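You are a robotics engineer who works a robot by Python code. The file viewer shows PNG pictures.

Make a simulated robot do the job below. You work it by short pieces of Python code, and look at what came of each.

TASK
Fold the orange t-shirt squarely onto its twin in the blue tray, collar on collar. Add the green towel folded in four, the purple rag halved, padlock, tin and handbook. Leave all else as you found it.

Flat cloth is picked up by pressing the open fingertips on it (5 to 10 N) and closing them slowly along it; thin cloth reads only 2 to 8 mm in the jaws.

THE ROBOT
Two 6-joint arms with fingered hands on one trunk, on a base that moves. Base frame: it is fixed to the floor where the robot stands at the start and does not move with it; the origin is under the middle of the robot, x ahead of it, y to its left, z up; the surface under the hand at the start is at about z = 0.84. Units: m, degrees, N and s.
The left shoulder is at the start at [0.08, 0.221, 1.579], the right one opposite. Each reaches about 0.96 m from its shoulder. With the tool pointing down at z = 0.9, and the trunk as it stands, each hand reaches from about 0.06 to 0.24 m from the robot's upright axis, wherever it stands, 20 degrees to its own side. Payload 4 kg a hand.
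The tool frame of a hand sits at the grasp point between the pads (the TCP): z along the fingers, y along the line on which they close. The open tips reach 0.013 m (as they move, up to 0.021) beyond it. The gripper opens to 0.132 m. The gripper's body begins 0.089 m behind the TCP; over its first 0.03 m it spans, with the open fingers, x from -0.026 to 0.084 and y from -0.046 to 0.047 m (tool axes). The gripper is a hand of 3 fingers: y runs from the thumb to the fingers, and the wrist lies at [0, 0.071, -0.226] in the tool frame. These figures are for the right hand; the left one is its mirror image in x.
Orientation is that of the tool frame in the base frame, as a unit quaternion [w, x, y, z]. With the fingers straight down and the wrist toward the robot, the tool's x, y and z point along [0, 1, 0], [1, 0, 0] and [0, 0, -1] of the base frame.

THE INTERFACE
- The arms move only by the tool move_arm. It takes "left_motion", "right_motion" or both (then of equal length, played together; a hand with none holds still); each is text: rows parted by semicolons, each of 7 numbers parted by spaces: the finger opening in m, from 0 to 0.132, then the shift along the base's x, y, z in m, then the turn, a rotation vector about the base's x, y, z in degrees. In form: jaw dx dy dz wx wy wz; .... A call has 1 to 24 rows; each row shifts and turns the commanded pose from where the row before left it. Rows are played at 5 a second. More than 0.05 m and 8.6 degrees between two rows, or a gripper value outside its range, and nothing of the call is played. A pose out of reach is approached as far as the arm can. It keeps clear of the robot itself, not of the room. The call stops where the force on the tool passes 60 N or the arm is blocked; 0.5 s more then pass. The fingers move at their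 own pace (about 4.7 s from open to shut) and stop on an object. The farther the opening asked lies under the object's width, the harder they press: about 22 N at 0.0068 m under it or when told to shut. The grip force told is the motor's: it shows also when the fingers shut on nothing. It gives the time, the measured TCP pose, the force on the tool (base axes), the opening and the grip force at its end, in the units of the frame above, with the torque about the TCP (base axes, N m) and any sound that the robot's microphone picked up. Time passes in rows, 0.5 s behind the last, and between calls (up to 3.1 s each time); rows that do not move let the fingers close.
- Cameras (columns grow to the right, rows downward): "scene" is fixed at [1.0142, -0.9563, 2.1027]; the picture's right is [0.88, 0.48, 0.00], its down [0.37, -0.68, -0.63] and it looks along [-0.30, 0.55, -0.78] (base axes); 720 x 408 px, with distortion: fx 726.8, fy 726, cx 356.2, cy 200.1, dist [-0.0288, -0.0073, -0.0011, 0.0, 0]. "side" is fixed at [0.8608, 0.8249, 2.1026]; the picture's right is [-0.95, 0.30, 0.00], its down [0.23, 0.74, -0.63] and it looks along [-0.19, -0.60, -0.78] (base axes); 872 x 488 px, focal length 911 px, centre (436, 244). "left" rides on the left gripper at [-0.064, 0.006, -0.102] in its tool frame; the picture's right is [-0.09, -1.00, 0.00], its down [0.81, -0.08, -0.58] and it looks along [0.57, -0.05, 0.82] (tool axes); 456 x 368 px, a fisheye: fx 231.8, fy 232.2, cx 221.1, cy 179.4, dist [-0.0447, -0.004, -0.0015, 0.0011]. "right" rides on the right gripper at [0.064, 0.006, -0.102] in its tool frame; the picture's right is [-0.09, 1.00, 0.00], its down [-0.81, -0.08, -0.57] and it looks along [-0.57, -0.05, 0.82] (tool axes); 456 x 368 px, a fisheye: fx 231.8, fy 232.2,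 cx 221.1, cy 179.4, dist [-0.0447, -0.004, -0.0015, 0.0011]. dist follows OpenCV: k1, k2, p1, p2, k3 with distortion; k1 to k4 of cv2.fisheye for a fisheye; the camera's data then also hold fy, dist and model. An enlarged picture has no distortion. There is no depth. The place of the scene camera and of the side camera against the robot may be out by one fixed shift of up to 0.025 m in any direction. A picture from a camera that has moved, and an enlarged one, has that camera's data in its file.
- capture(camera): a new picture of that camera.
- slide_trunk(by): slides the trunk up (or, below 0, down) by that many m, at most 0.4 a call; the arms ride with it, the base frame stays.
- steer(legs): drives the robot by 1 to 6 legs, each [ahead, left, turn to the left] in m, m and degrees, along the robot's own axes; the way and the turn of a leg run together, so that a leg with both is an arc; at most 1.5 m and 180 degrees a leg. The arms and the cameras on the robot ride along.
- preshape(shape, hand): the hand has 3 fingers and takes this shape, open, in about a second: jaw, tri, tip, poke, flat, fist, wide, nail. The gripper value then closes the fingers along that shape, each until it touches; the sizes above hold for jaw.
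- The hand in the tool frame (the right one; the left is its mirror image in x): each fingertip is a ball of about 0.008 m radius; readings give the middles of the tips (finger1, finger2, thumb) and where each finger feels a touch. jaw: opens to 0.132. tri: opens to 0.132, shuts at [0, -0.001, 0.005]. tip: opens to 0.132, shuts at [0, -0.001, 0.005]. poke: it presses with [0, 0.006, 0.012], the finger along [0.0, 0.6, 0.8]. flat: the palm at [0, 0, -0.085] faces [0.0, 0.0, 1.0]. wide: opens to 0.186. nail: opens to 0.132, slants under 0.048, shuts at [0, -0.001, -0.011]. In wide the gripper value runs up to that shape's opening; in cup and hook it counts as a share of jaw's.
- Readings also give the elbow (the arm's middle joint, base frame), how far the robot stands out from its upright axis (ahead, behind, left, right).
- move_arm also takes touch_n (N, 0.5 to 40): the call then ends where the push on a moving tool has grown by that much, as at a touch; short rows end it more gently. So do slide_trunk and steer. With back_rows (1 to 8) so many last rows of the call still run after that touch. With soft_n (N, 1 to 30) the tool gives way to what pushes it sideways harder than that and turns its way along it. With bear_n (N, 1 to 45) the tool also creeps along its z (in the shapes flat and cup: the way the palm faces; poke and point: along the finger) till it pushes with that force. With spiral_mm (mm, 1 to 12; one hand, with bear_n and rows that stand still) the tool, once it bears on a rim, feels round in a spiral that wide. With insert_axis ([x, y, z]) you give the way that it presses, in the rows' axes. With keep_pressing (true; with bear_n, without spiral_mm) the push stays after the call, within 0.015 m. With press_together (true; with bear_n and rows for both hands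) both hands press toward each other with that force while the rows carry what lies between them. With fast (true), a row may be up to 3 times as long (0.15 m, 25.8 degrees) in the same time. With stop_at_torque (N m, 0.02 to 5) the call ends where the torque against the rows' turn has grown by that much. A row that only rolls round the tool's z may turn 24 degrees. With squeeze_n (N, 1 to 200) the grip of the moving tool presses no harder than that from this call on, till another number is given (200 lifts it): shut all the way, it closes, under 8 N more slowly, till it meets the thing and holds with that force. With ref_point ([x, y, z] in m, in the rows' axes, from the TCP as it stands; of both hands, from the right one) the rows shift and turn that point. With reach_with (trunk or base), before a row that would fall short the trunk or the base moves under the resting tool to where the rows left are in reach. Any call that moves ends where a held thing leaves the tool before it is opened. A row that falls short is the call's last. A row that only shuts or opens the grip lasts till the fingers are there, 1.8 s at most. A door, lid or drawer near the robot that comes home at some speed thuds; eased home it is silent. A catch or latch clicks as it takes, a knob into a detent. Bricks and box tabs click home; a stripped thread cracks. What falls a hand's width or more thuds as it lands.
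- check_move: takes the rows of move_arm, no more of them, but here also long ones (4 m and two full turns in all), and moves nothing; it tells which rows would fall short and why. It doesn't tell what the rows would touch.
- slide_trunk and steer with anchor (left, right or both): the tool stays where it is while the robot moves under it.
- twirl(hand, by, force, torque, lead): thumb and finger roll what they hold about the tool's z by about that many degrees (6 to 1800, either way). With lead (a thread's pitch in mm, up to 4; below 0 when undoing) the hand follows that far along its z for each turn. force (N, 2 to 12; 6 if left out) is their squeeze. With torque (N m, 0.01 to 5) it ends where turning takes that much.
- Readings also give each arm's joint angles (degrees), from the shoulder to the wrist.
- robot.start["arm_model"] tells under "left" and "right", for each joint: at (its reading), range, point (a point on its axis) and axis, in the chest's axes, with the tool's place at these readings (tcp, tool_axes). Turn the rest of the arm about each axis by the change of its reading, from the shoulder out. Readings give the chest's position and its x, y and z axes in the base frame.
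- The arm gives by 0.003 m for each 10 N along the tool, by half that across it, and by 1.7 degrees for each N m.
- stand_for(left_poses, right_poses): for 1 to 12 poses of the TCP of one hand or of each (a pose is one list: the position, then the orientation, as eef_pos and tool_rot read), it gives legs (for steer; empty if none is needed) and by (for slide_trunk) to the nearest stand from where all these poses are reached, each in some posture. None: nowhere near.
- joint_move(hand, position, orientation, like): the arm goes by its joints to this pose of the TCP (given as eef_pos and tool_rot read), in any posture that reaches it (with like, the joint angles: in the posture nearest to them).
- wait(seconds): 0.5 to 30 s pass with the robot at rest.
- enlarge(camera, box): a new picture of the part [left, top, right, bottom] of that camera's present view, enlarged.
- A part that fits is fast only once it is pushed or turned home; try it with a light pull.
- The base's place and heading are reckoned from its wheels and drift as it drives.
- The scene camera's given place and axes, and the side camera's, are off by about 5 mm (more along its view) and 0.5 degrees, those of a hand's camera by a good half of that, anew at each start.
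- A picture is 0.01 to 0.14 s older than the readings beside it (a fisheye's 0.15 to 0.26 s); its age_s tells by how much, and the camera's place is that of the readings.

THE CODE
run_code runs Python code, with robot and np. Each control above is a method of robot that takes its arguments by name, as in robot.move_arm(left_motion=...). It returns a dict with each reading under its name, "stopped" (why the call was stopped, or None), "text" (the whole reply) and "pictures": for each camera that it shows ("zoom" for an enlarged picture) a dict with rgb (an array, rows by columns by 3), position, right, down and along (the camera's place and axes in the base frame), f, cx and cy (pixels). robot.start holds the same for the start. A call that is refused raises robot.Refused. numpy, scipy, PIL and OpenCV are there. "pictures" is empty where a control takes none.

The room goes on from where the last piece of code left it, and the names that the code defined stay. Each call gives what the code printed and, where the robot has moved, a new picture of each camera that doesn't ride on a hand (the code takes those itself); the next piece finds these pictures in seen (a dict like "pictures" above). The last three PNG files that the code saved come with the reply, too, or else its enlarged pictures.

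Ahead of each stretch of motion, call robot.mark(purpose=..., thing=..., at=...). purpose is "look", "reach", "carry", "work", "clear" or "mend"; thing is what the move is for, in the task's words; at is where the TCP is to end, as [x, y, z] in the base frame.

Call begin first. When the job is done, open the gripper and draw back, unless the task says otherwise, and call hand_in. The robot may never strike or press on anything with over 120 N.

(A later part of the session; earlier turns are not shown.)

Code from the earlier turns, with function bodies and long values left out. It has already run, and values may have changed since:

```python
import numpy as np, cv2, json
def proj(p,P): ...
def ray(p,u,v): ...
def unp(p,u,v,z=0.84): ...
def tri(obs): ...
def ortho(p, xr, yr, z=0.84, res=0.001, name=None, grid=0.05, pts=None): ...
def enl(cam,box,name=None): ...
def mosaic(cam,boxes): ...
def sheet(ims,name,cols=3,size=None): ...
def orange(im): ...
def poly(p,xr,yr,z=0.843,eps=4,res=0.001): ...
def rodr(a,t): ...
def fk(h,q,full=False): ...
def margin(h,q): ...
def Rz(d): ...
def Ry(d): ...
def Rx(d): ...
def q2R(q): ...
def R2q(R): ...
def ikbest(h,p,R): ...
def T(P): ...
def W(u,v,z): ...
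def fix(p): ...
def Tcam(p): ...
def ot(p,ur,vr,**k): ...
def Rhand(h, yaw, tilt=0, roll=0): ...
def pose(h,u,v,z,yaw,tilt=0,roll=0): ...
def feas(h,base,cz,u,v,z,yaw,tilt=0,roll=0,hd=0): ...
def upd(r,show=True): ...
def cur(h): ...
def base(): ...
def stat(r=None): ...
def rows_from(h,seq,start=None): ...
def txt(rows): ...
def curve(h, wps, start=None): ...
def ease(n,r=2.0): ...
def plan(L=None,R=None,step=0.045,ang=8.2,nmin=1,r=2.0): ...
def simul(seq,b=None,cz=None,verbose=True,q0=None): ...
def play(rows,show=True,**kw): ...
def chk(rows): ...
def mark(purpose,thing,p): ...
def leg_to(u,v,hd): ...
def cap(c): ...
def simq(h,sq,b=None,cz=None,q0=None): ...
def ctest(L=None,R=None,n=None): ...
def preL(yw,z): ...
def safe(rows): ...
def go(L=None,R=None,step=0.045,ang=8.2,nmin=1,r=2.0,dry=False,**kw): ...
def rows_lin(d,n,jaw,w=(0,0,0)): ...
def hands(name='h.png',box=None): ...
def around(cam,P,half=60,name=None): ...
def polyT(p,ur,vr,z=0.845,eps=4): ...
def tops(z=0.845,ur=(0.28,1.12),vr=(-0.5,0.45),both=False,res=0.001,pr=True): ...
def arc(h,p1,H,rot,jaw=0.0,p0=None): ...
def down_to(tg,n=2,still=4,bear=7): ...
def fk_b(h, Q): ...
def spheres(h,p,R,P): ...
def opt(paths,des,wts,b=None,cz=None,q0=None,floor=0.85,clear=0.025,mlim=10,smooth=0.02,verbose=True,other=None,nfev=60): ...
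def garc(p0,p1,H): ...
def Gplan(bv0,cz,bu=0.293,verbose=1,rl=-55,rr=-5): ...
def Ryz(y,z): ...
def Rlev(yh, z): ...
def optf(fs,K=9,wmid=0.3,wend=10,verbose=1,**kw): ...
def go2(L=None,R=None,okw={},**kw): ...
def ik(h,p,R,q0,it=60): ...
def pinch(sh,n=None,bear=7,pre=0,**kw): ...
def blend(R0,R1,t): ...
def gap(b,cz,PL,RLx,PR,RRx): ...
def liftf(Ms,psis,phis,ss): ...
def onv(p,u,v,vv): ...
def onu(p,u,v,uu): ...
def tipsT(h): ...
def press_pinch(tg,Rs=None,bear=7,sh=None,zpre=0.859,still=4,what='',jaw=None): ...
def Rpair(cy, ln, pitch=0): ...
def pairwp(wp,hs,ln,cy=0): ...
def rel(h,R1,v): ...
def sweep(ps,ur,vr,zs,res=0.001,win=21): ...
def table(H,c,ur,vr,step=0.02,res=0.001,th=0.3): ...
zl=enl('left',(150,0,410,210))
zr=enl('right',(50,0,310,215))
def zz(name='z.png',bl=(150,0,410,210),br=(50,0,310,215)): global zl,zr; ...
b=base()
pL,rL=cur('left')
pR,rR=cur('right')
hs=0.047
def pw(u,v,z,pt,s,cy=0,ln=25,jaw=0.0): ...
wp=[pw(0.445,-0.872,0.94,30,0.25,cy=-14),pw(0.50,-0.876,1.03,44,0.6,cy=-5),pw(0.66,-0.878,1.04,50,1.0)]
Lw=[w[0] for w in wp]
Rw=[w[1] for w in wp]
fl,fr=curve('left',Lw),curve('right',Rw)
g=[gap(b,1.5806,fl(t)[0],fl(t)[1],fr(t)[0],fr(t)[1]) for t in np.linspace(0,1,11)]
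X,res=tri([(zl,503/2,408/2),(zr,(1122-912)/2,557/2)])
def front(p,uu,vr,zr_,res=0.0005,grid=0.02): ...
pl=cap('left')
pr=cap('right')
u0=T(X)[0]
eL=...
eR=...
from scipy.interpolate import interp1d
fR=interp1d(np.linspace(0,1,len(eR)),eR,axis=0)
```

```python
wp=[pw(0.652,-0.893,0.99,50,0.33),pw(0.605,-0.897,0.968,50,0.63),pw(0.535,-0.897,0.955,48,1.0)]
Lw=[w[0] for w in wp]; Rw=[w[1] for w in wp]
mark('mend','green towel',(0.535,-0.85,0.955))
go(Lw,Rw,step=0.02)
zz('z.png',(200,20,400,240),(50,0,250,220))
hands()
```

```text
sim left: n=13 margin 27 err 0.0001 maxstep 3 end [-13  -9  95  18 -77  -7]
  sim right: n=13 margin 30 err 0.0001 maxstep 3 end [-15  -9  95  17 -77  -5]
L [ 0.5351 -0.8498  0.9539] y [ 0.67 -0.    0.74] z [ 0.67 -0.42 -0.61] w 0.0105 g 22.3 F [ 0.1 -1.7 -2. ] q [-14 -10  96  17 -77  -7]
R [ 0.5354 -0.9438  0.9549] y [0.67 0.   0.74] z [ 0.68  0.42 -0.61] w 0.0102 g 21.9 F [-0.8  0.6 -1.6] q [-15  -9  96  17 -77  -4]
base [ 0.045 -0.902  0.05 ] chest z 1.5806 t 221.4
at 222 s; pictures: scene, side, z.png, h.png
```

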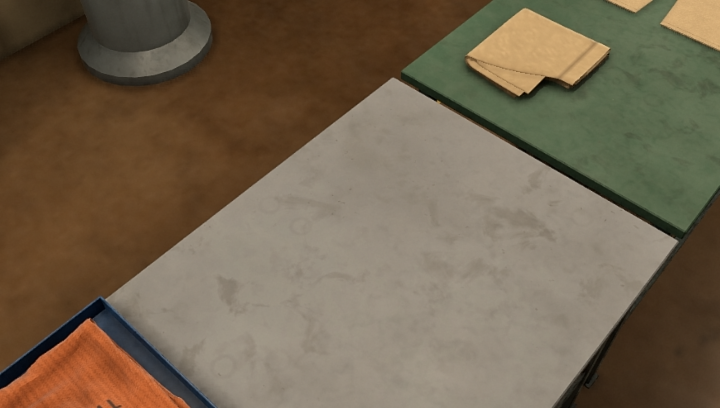

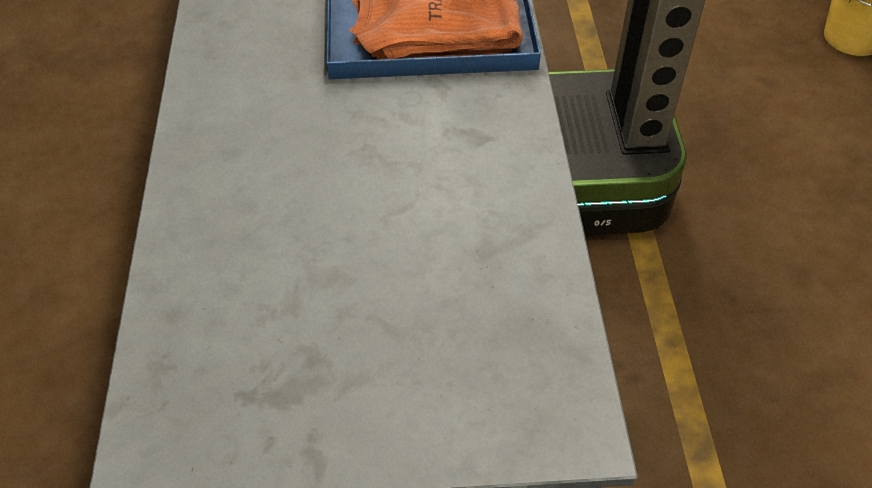

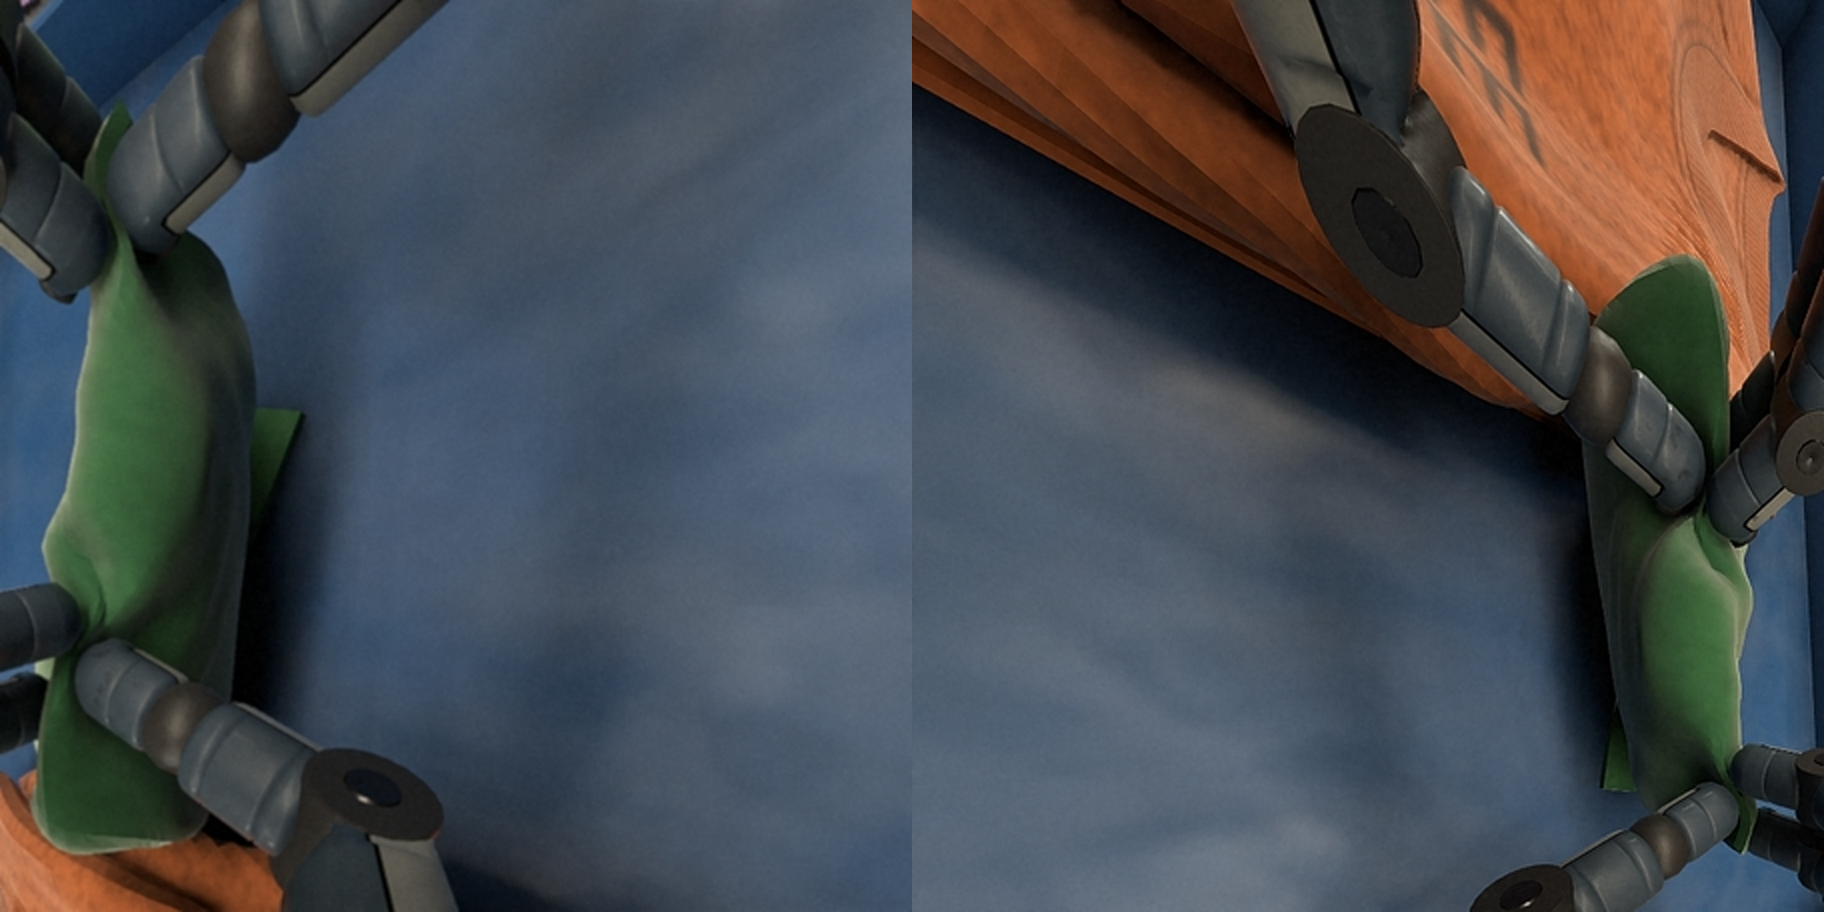

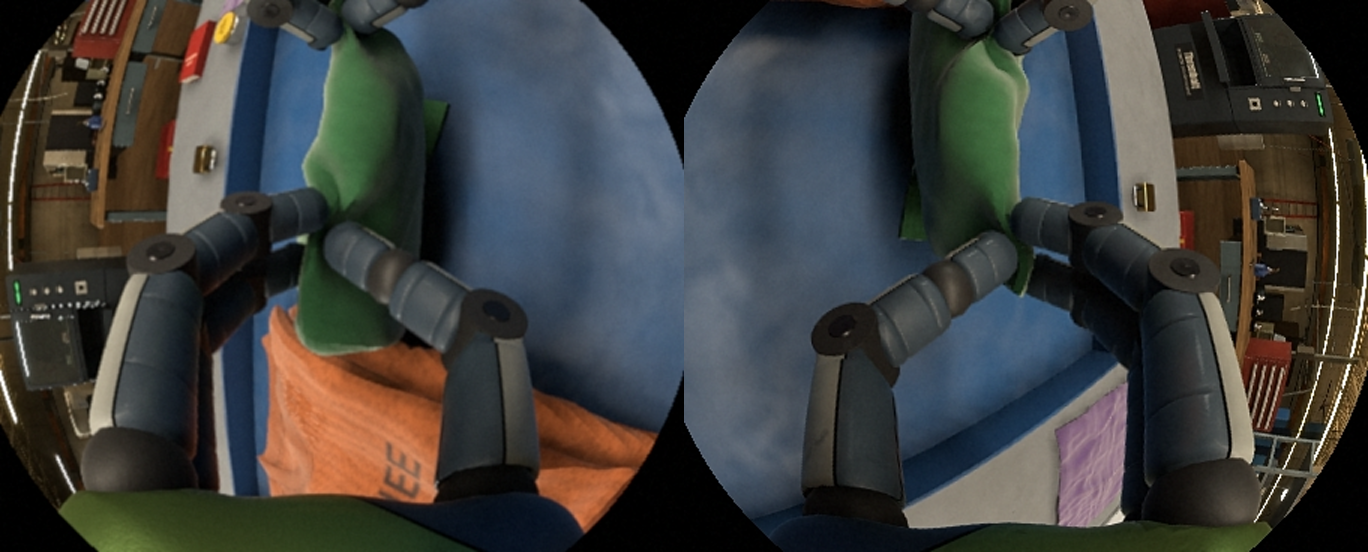

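```python
X,res=tri([(zl,304/2,412/2),(zr,(1601-912)/2,789/2)]); print('right bottom',np.round(T(X),3),np.round(res,4))
print(np.round(T(unp(zl,304/2,412/2,0.85)),3),np.round(T(unp(zr,(1601-912)/2,789/2,0.85)),3))
for p in [(252,545),(232,700),(255,408)]: print(np.round(T(unp(zl,p[0]/2,p[1]/2,0.85)),3))
a=enl('left',(255,40,335,170)); b_=enl('right',(120,90,200,190))
g=lambda x:(255*(x/255.)**0.55).astype(np.uint8)
sheet([cv2.resize(g(a['rgb']),None,fx=2,fy=2),cv2.resize(g(b_['rgb']),None,fx=2,fy=2)],'z.png',cols=2)
```

```text
right bottom [ 0.548 -0.94   0.845] [0.0006 0.0006]
[ 0.546 -0.938  0.85 ] [ 0.544 -0.94   0.85 ]
[ 0.559 -0.896  0.85 ]
[ 0.559 -0.838  0.85 ]
[ 0.565 -0.943  0.85 ]
at 222 s; pictures: z.png
```

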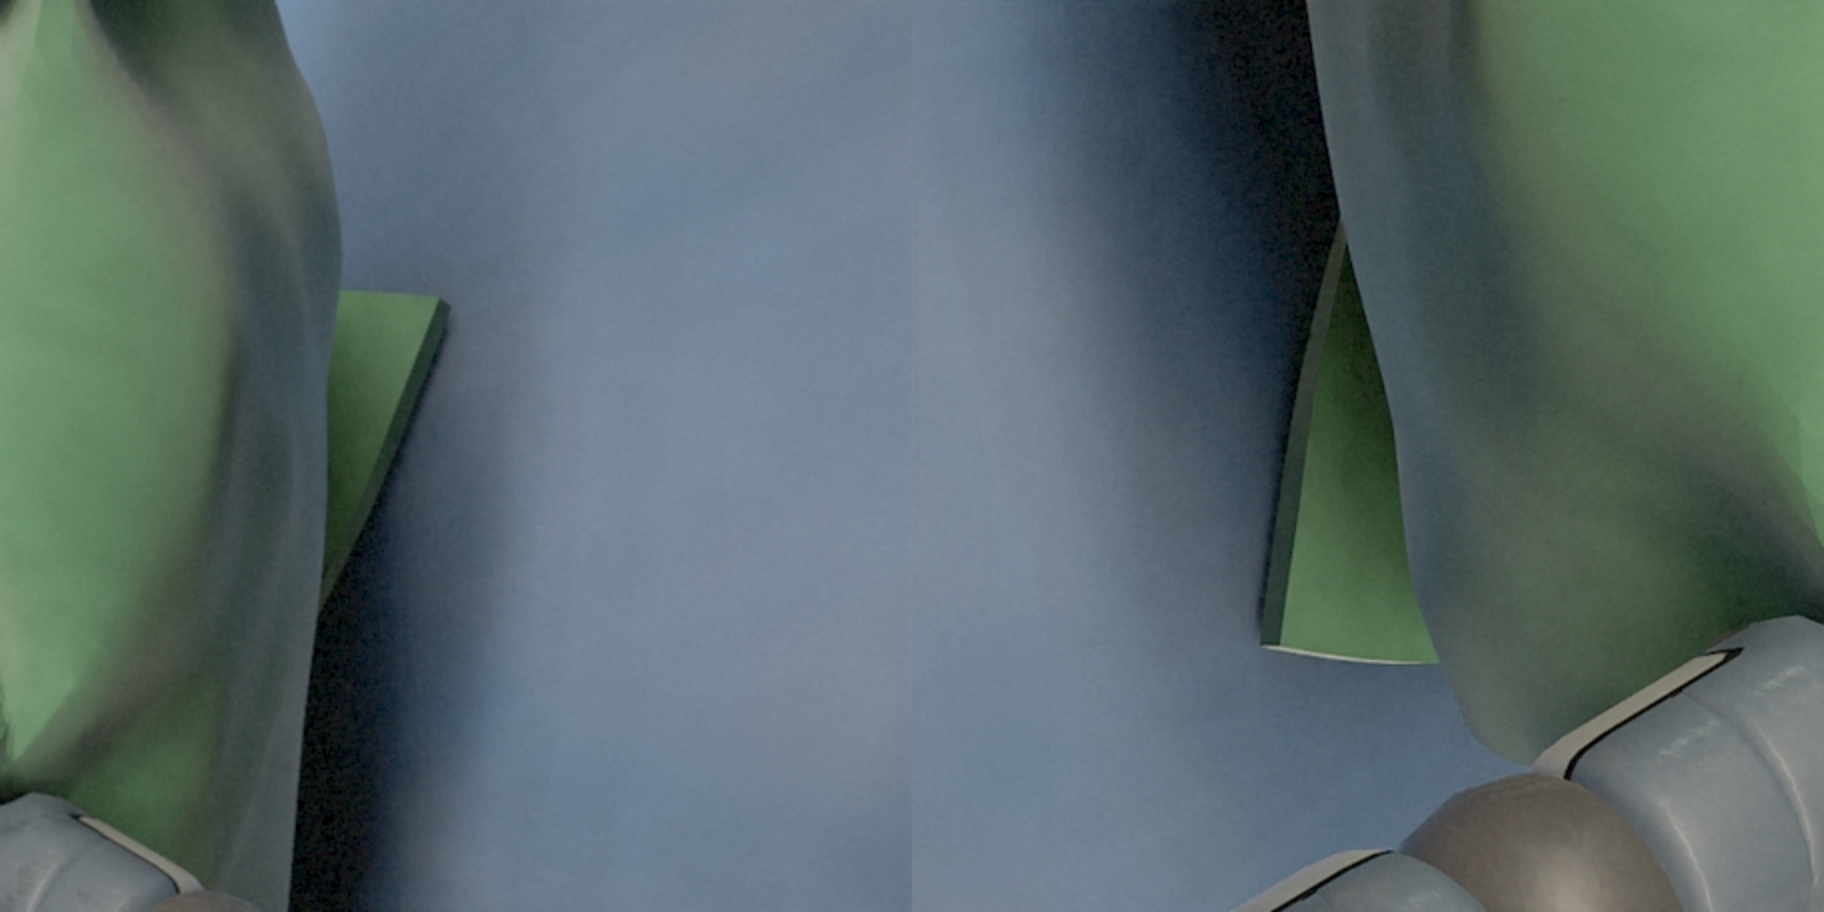

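```python
pl=cap('left'); pr=cap('right')
a=ot(pl,(0.66,1.0),(-1.15,-0.75),z=0.888,res=0.0006,name='a.png',grid=0.02)
b_=ot(pr,(0.66,1.0),(-1.15,-0.75),z=0.888,res=0.0006,name='b.png',grid=0.02)
b=base()
for cz in (1.5806,1.52):
  for (u,z,pt) in [(0.82,1.06,50),(0.82,1.06,60),(0.815,0.99,50),(0.815,0.99,60),(0.815,0.99,68),(0.76,0.94,55),(0.76,0.94,62),(0.70,0.91,50),(0.62,0.89,40),(0.52,0.878,30),(0.42,0.872,24)]:
    L,R=pw(u,-0.897,z,pt,1); g=gap(b,cz,L[0],L[1],R[0],R[1]); print(cz,u,z,pt,g and (g[0],g[2]))
```

```text
1.5806 0.82 1.06 50 (0.012, {'left': (37, [-7, 37, 50, 18, -78, -13]), 'right': (38, [-8, 37, 49, 18, -77, -12])})
1.5806 0.82 1.06 60 (0.012, {'left': (46, [-8, 31, 56, 18, -69, -16]), 'right': (47, [-8, 31, 56, 18, -68, -15])})
1.5806 0.815 0.99 50 (0.012, {'left': (25, [-7, 43, 27, 20, -61, -19]), 'right': (23, [-8, 43, 25, 20, -61, -19])})
1.5806 0.815 0.99 60 (0.012, {'left': (35, [-8, 35, 37, 20, -54, -21]), 'right': (35, [-9, 35, 37, 20, -54, -20])})
1.5806 0.815 0.99 68 (0.012, {'left': (37, [-8, 31, 39, 22, -46, -25]), 'right': (37, [-9, 31, 39, 21, -45, -24])})
1.5806 0.76 0.94 55 (0.012, {'left': (39, [-8, 28, 41, 20, -57, -20]), 'right': (39, [-9, 28, 41, 20, -56, -19])})
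1.5806 0.76 0.94 62 (0.012, {'left': (41, [-9, 25, 43, 21, -49, -23]), 'right': (41, [-10, 25, 43, 21, -48, -22])})
1.5806 0.7 0.91 50 (0.012, {'left': (49, [-9, 20, 51, 20, -63, -17]), 'right': (49, [-10, 20, 51, 20, -62, -16])})
1.5806 0.62 0.89 40 (0.012, {'left': (40, [-10, 11, 63, 20, -75, -12]), 'right': (41, [-11, 11, 63, 20, -74, -11])})
1.5806 0.52 0.878 30 (0.012, {'left': (29, [-12, 1, 76, 21, -86, -6]), 'right': (30, [-13, 1, 75, 21, -85, -5])})
1.5806 0.42 0.872 24 (0.012, {'left': (25, [-15, -11, 87, 23, -90, -2]), 'right': (26, [-16, -10, 87, 23, -89, 0])})
1.52 0.82 1.06 50 (0.012, {'left': (27, [-7, 36, 62, 18, -88, -10]), 'right': (27, [-8, 36, 61, 18, -88, -9])})
1.52 0.82 1.06 60 (0.012, {'left': (36, [-8, 30, 68, 17, -79, -13]), 'right': (37, [-8, 30, 68, 17, -78, -12])})
1.52 0.815 0.99 50 (0.012, {'left': (38, [-7, 36, 50, 18, -77, -14]), 'right': (39, [-8, 36, 49, 18, -76, -13])})
1.52 0.815 0.99 60 (0.012, {'left': (47, [-8, 30, 56, 18, -68, -16]), 'right': (48, [-9, 30, 56, 18, -67, -15])})
1.52 0.815 0.99 68 (0.012, {'left': (56, [-8, 26, 58, 18, -59, -19]), 'right': (56, [-9, 26, 58, 18, -58, -18])})
1.52 0.76 0.94 55 (0.012, {'left': (45, [-8, 23, 60, 18, -70, -15]), 'right': (46, [-9, 23, 60, 18, -69, -14])})
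1.52 0.76 0.94 62 (0.012, {'left': (53, [-9, 20, 62, 18, -62, -17]), 'right': (54, [-10, 20, 62, 18, -61, -16])})
1.52 0.7 0.91 50 (0.012, {'left': (41, [-9, 16, 68, 18, -74, -12]), 'right': (41, [-10, 16, 68, 18, -74, -11])})
1.52 0.62 0.89 40 (0.012, {'left': (30, [-10, 8, 78, 19, -85, -8]), 'right': (30, [-11, 8, 77, 19, -85, -7])})
1.52 0.52 0.878 30 (0.012, {'left': (19, [-12, -2, 89, 21, -96, -2]), 'right': (20, [-13, -2, 89, 21, -95, -1])})
1.52 0.42 0.872 24 (0.012, {'left': (16, [-15, -13, 99, 23, -99, 2]), 'right': (17, [-16, -13, 99, 24, -98, 4])})
at 222 s; pictures: a.png, b.png
```

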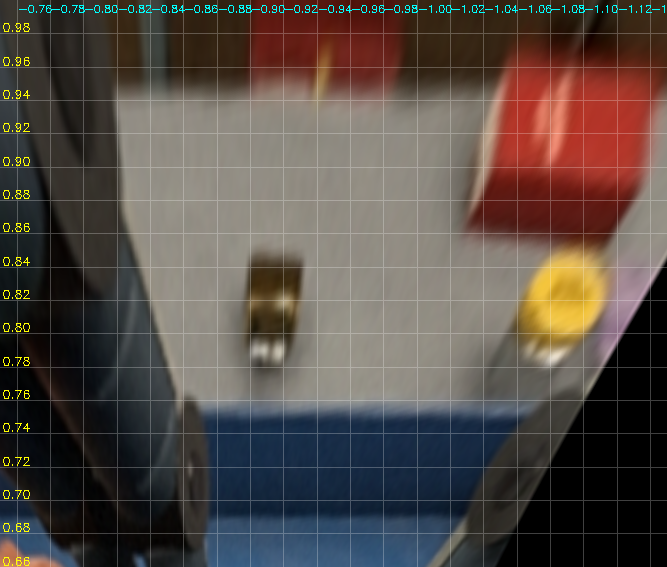

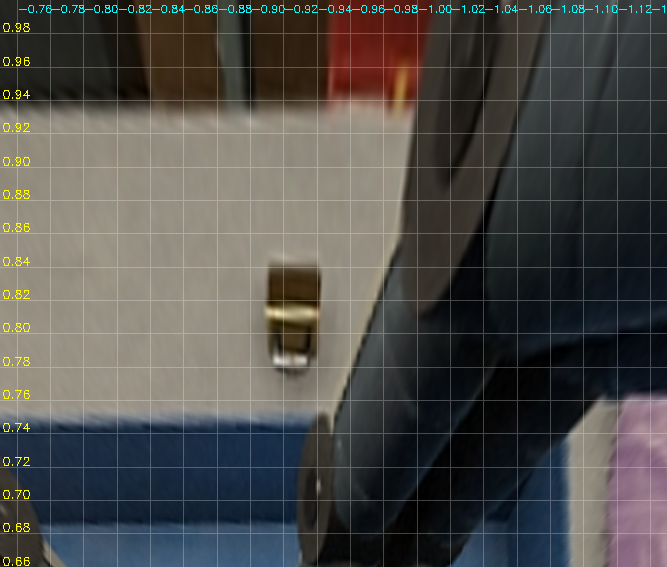

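```python
wp=[pw(0.58,-0.897,1.035,50,0.35),pw(0.70,-0.897,1.062,52,0.68),pw(0.81,-0.897,1.06,52,1.0)]
Lw=[w[0] for w in wp]; Rw=[w[1] for w in wp]
mark('mend','green towel',(0.81,-0.85,1.06))
go(Lw,Rw,step=0.04)
zz('z.png',(190,20,400,250),(50,0,260,230))
hands()
```

```text
sim left: n=13 margin 26 err 0.0001 maxstep 9 end [ -7  33  55  18 -78 -13]
  sim right: n=13 margin 26 err 0.0001 maxstep 9 end [ -8  33  55  18 -77 -12]
L [ 0.8091 -0.8502  1.0604] y [0.62 0.01 0.79] z [ 0.71 -0.43 -0.56] w 0.0105 g 21.7 F [-0.4 -1.6 -2.6] q [ -8  31  59  18 -79 -12]
R [ 0.8098 -0.9438  1.0596] y [0.62 0.   0.79] z [ 0.71  0.43 -0.56] w 0.0099 g 22.2 F [-1.4  0.7 -2.1] q [ -8  32  58  18 -79 -12]
base [ 0.045 -0.902  0.05 ] chest z 1.5806 t 224.7
at 226 s; pictures: scene, side, z.png, h.png
```

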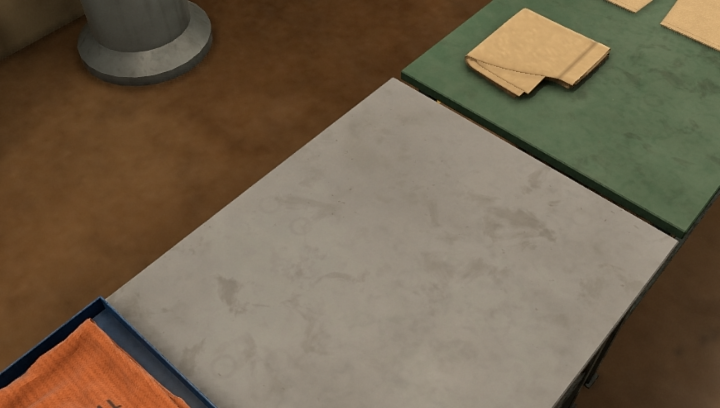

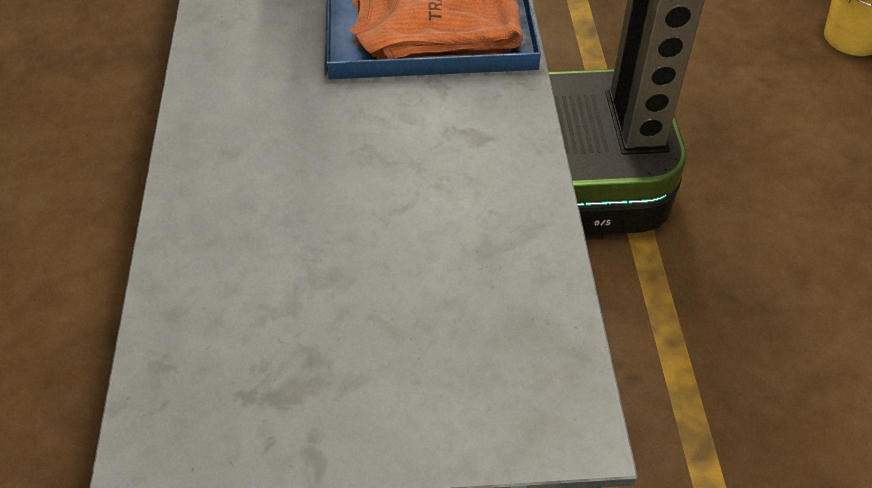

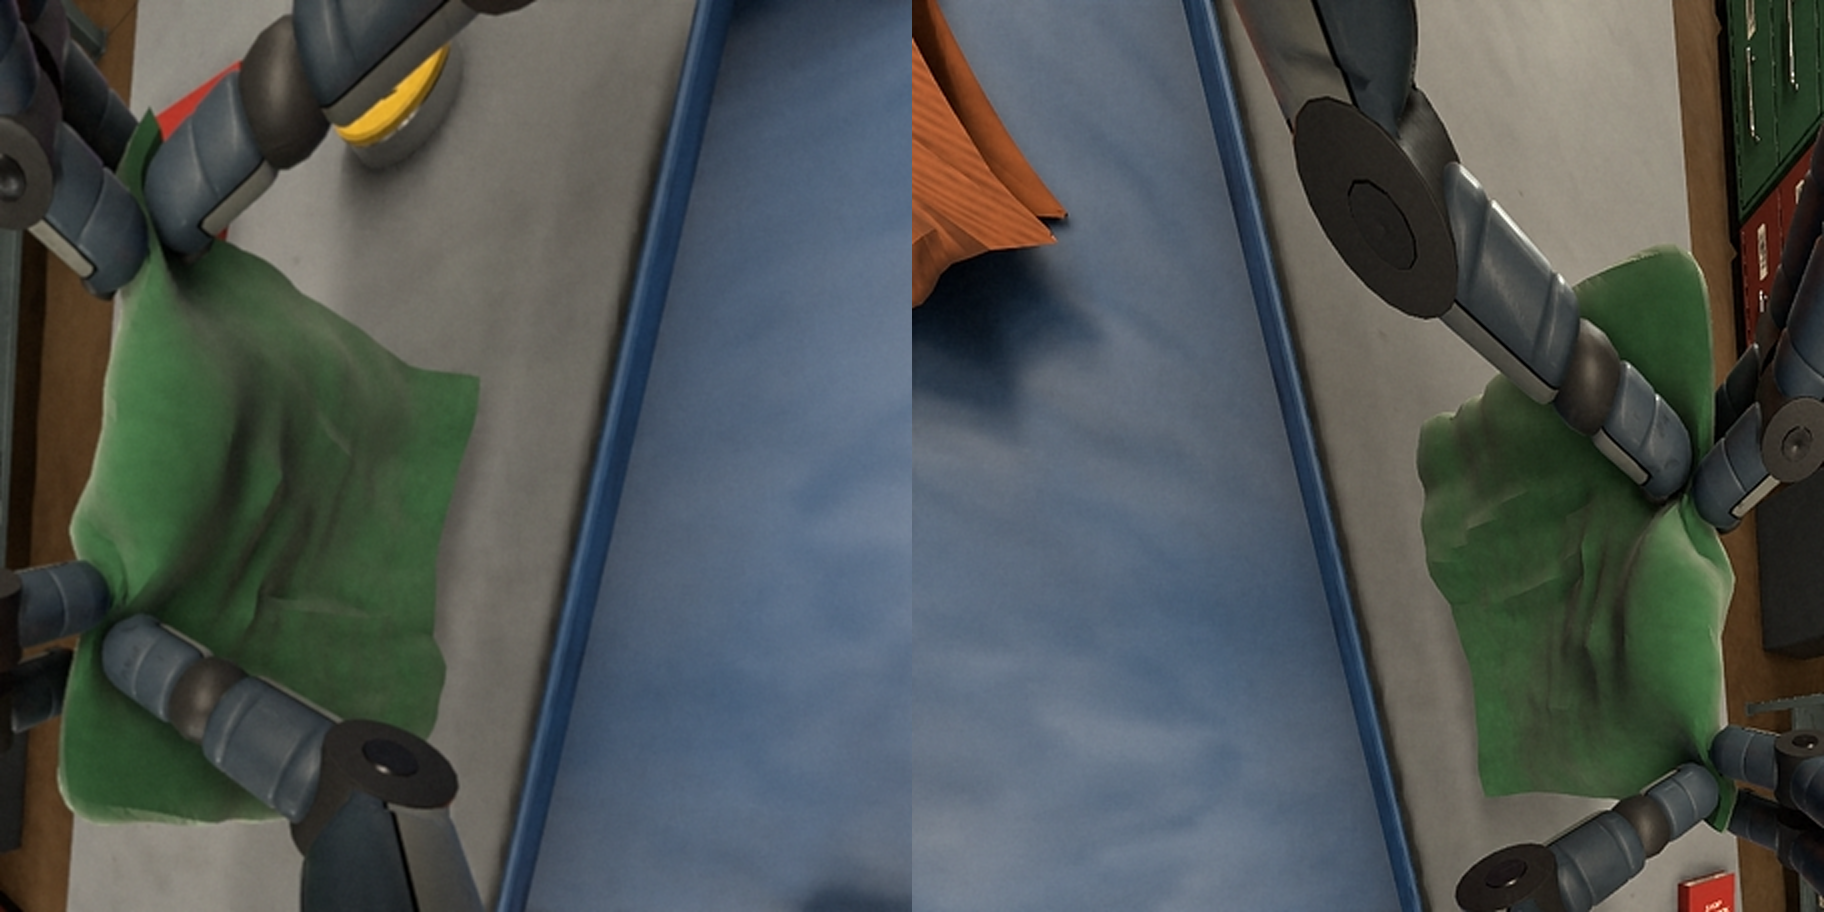

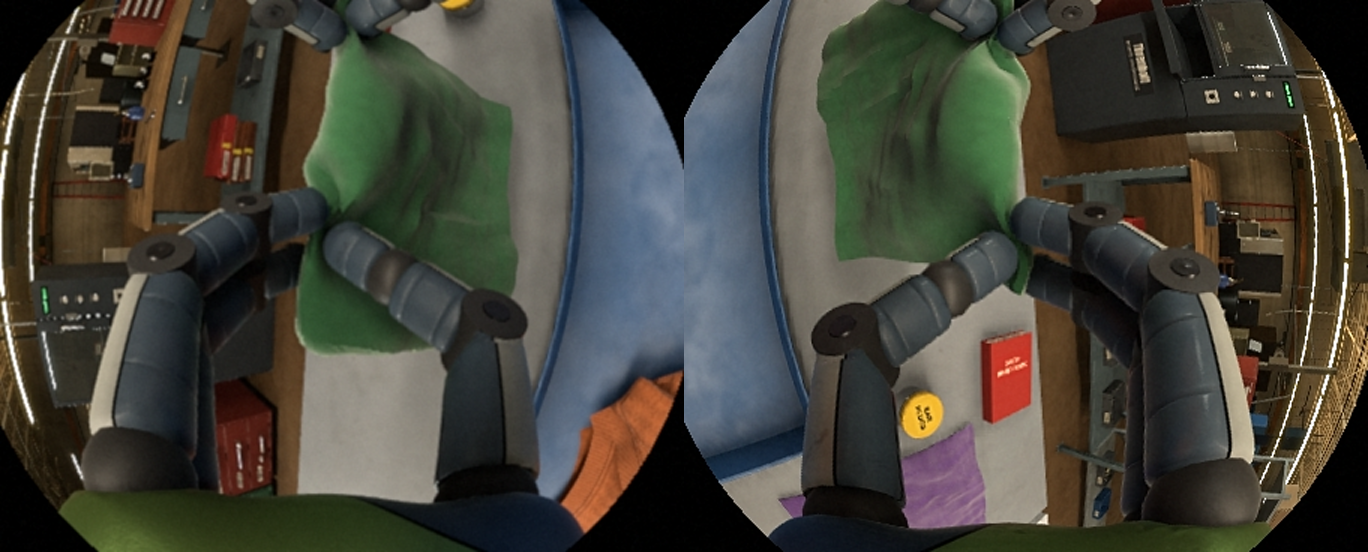

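```python
for a,c in (((479,378),(1485,796)),((437,635),(1450,603)),((432,735),(1422,425))):
    X,res=tri([(zl,a[0]/2,a[1]/2),(zr,(c[0]-912)/2,c[1]/2)]); print(np.round(T(X),3),np.round(res,4), np.round(T(unp(zl,a[0]/2,a[1]/2,0.925)),3), np.round(T(unp(zr,(c[0]-912)/2,c[1]/2,0.925)),3))
print('rim',np.round(T(unp(zl,603/2,480/2,0.888)),3),np.round(T(unp(zr,(1315-912)/2,480/2,0.888)),3))
```

```text
[ 0.789 -0.948  0.924] [0.0017 0.0017] [ 0.79  -0.948  0.925] [ 0.787 -0.948  0.925]
[ 0.782 -0.861  0.941] [0.0003 0.0003] [ 0.788 -0.861  0.925] [ 0.787 -0.856  0.925]
[ 0.76  -0.841  1.009] [0.002 0.002] [ 0.783 -0.825  0.925] [ 0.789 -0.783  0.925]
rim [ 0.758 -0.919  0.888] [ 0.755 -0.801  0.888]
at 226 s; pictures: none, as the robot has not moved
```

```python
wp=[pw(0.807,-0.897,1.005,52,0.13),pw(0.785,-0.897,0.972,51,0.23),pw(0.745,-0.897,0.933,47,0.38),pw(0.69,-0.897,0.90,41,0.56),pw(0.62,-0.897,0.885,34,0.76),pw(0.535,-0.897,0.88,29,1.0)]
Lw=[w[0] for w in wp]; Rw=[w[1] for w in wp]
mark('mend','green towel',(0.535,-0.85,0.88))
go(Lw,Rw,step=0.022)
zz('z.png',(40,0,330,240),(110,0,400,240))
ur=(0.48,0.78); vr=(-1.02,-0.76)
a=ot(zl,ur,vr,z=0.865,res=0.0005,name='a.png',grid=0.02)
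b_=ot(zr,ur,vr,z=0.865,res=0.0005,name='b.png',grid=0.02)
```

```text
sim left: n=21 margin 28 err 0.0001 maxstep 6 end [-11   3  73  21 -87  -6]
  sim right: n=21 margin 29 err 0.0001 maxstep 6 end [-12   4  73  22 -86  -5]
L [ 0.5351 -0.8504  0.8801] y [ 0.87 -0.    0.48] z [ 0.44 -0.42 -0.79] w 0.0102 g 21.5 F [-0.  -2.  -0.6] q [-12   3  74  21 -87  -6]
R [ 0.5349 -0.9449  0.8803] y [ 0.87 -0.    0.48] z [ 0.44  0.42 -0.79] w 0.0099 g 21.9 F [-1.5  1.2 -1.4] q [-12   3  74  21 -86  -5]
base [ 0.045 -0.902  0.05 ] chest z 1.5806 t 230.7
at 231 s; pictures: scene, side, z.png, a.png, b.png
```

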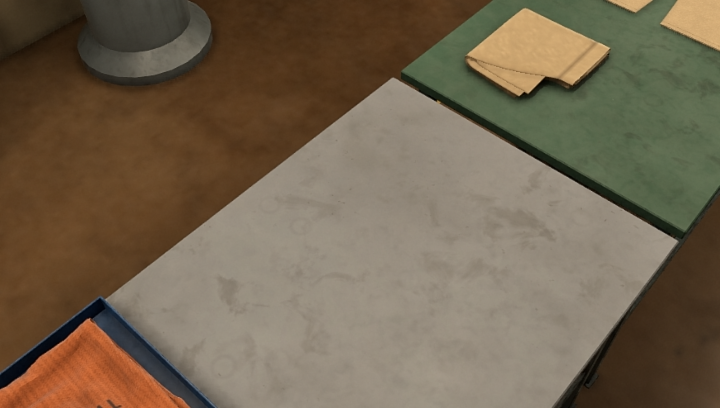

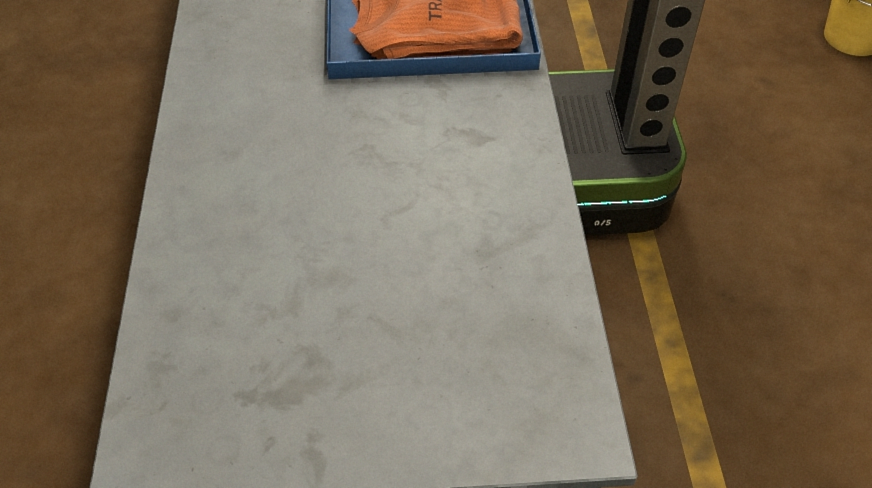

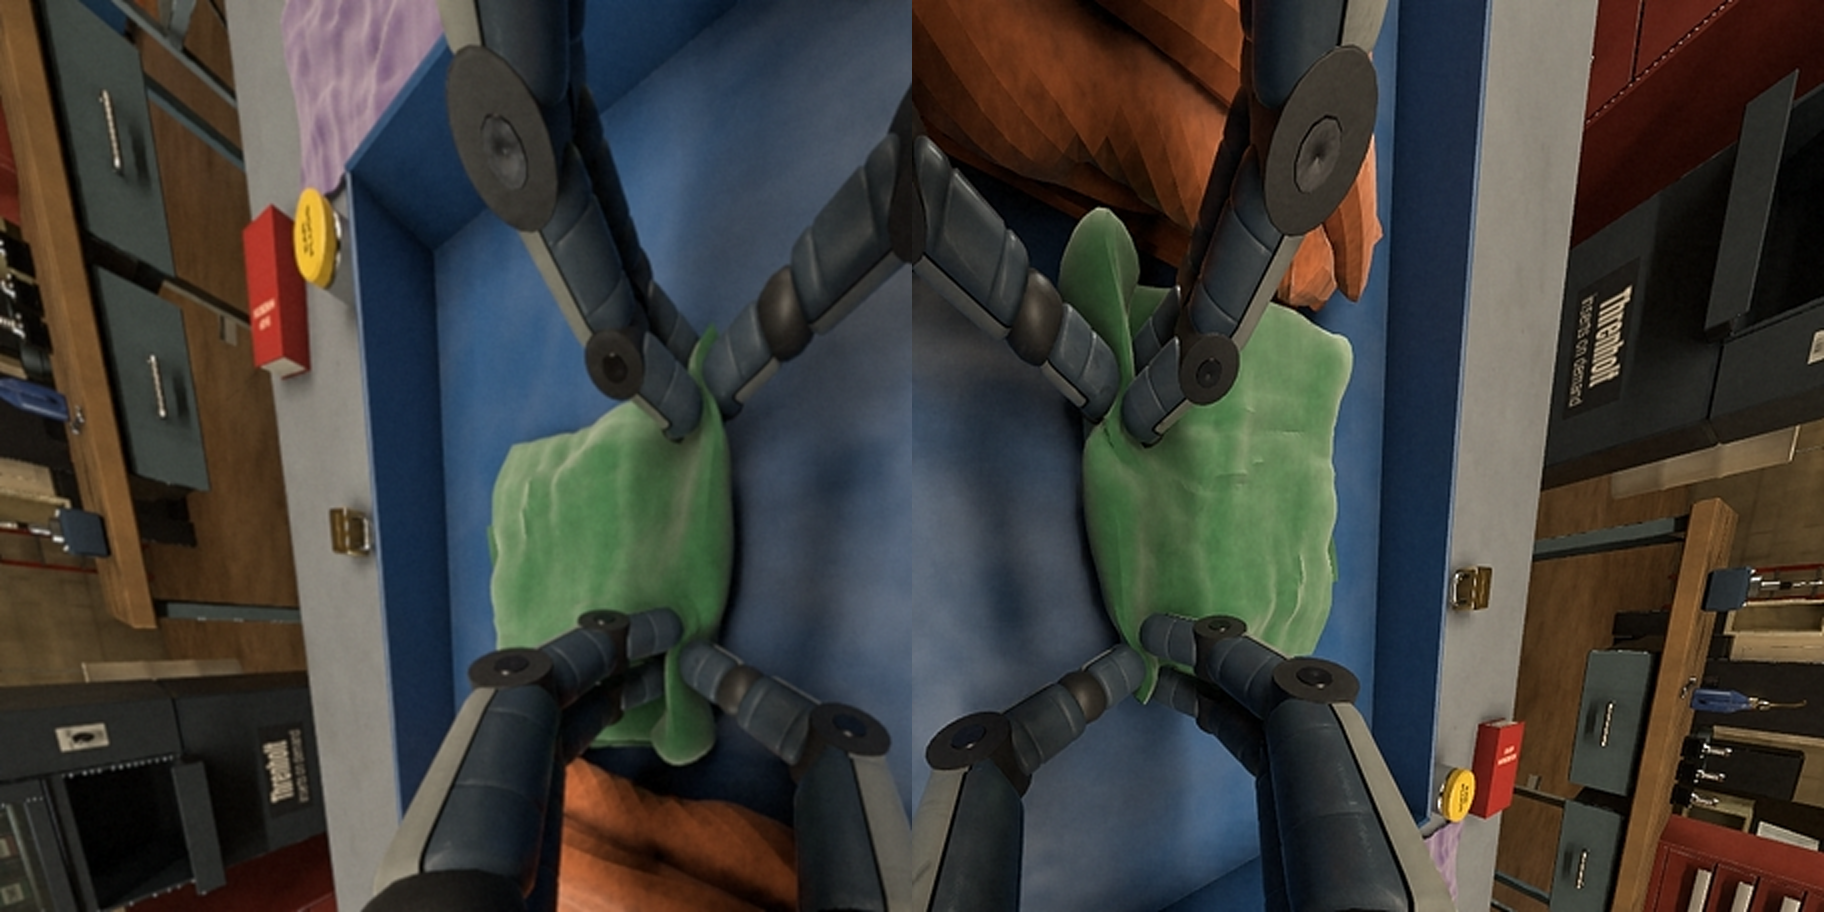

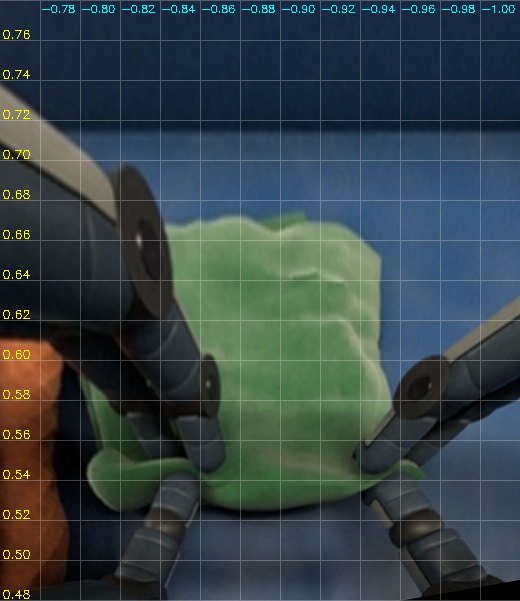

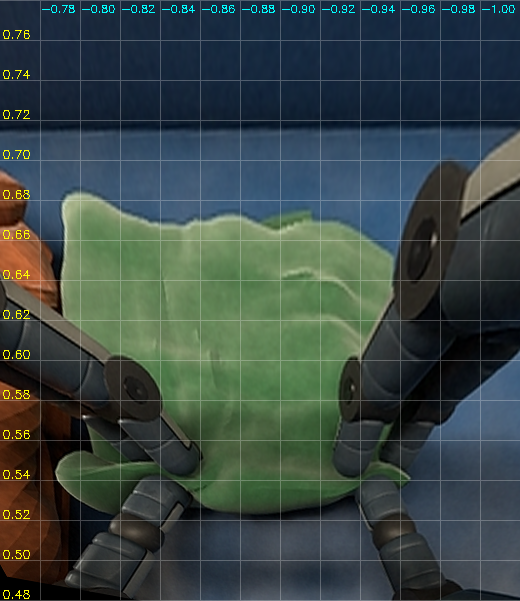

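```python
wp=[pw(0.47,-0.897,0.875,24,0.5),pw(0.407,-0.897,0.871,20,1.0)]
Lw=[w[0] for w in wp]; Rw=[w[1] for w in wp]
mark('mend','green towel',(0.407,-0.85,0.871))
go(Lw,Rw,step=0.025,show=False)
mark('clear','green towel',(0.402,-0.85,0.93))
play({h:rows_lin((0,0,0.002),3,[0.018,0.026,0.031]) for h in('left','right')})
zz('z.png',(70,0,350,240),(90,0,370,240))
```

```text
sim left: n=8 margin 22 err 0.0001 maxstep 2 end [-15 -10  87  24 -93   0]
  sim right: n=8 margin 22 err 0.0001 maxstep 2 end [-16 -10  86  25 -93   1]
L [ 0.4073 -0.8502  0.8729] y [0.94 0.   0.34] z [ 0.31 -0.42 -0.85] w 0.0307 g 0.0 F [-0.4 -1.1 -0.7] q [-15 -11  88  24 -94   0]
R [ 0.4075 -0.9436  0.873 ] y [ 0.94 -0.    0.34] z [ 0.31  0.42 -0.85] w 0.0291 g 0.1 F [-0.5  0.8 -0.9] q [-16 -11  88  25 -93   1]
base [ 0.045 -0.902  0.05 ] chest z 1.5806 t 234.9
at 235 s; pictures: scene, side, z.png
```

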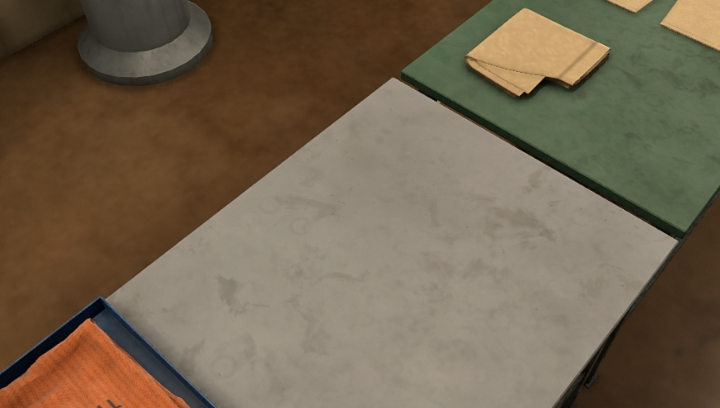

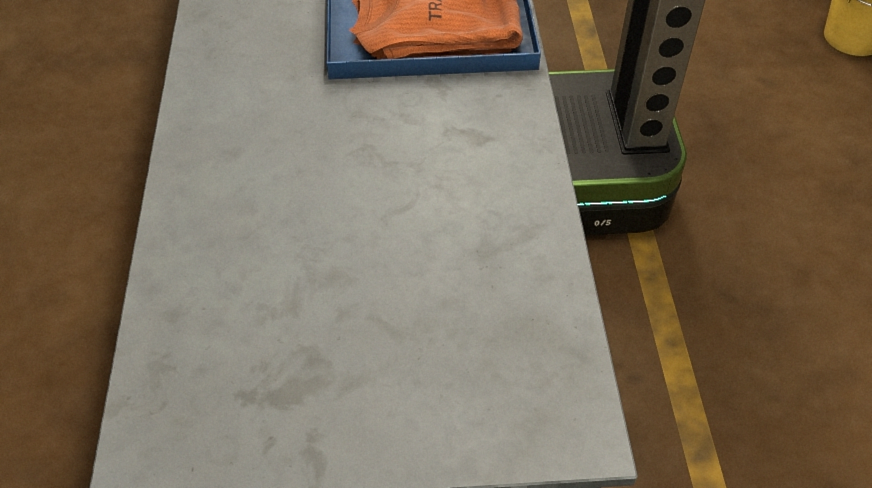

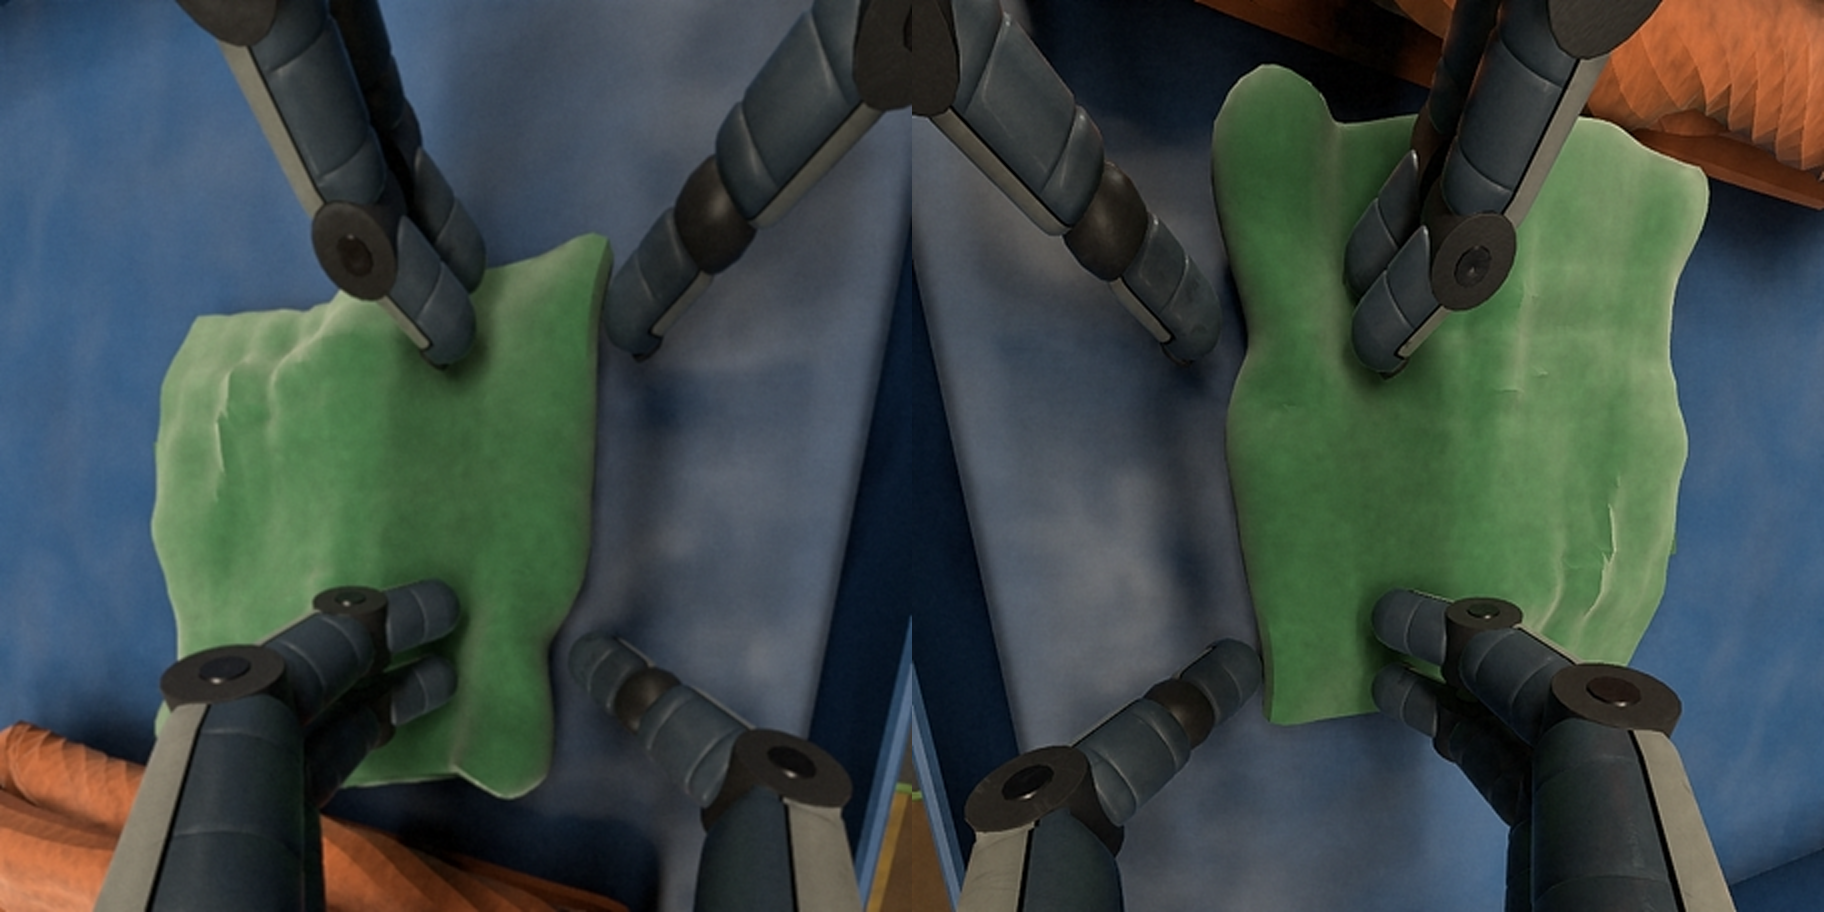

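```python
pL,rL=cur('left'); pR,rR=cur('right')
RL2=Rhand('left',0,24,0); RR2=Rhand('right',0,24,0)
Lw=[(pL+[0,0,0.04],rL,0.035,0.35),((0.44,-0.845,0.955),RL2,0.04,1)]
Rw=[(pR+[0,0,0.04],rR,0.035,0.35),((0.44,-1.055,0.955),RR2,0.04,1)]
fl,fr=curve('left',Lw),curve('right',Rw); b=base()
g=[gap(b,1.5806,fl(t)[0],fl(t)[1],fr(t)[0],fr(t)[1]) for t in np.linspace(0,1,11)]
print([x and x[0] for x in g])
go(Lw,Rw,step=0.03,dry=True)
for bb in ((0.29,-1.14,0),(0.28,-1.13,0)):
  for cz in (1.58,1.54,1.50):
    for pt in (0,4):
      for yl in (0,):
        g=gap(bb,cz,(0.815,-1.19,0.857),Rhand('left',yl,pt),(0.805,-1.39,0.857),Rhand('right',0,pt)); print(bb,cz,pt,g and (g[0],g[2]))
```

```text
[0.012, 0.012, 0.012, 0.012, 0.004, -0.005, -0.009, -0.006, 0.001, 0.012, 0.026]
  sim left: n=11 margin 7 err 0.0001 maxstep 6 end [ -29   -7  101    8 -108   31]
  sim right: n=11 margin 6 err 0.0001 maxstep 5 end [ -13  -12  106    4 -109   14]
(0.29, -1.14, 0) 1.58 0 None
(0.29, -1.14, 0) 1.58 4 None
(0.29, -1.14, 0) 1.54 0 None
(0.29, -1.14, 0) 1.54 4 None
(0.29, -1.14, 0) 1.5 0 None
(0.29, -1.14, 0) 1.5 4 None
(0.28, -1.13, 0) 1.58 0 None
(0.28, -1.13, 0) 1.58 4 None
(0.28, -1.13, 0) 1.54 0 None
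(0.28, -1.13, 0) 1.54 4 None
(0.28, -1.13, 0) 1.5 0 None
(0.28, -1.13, 0) 1.5 4 None
at 235 s; pictures: scene, side
```

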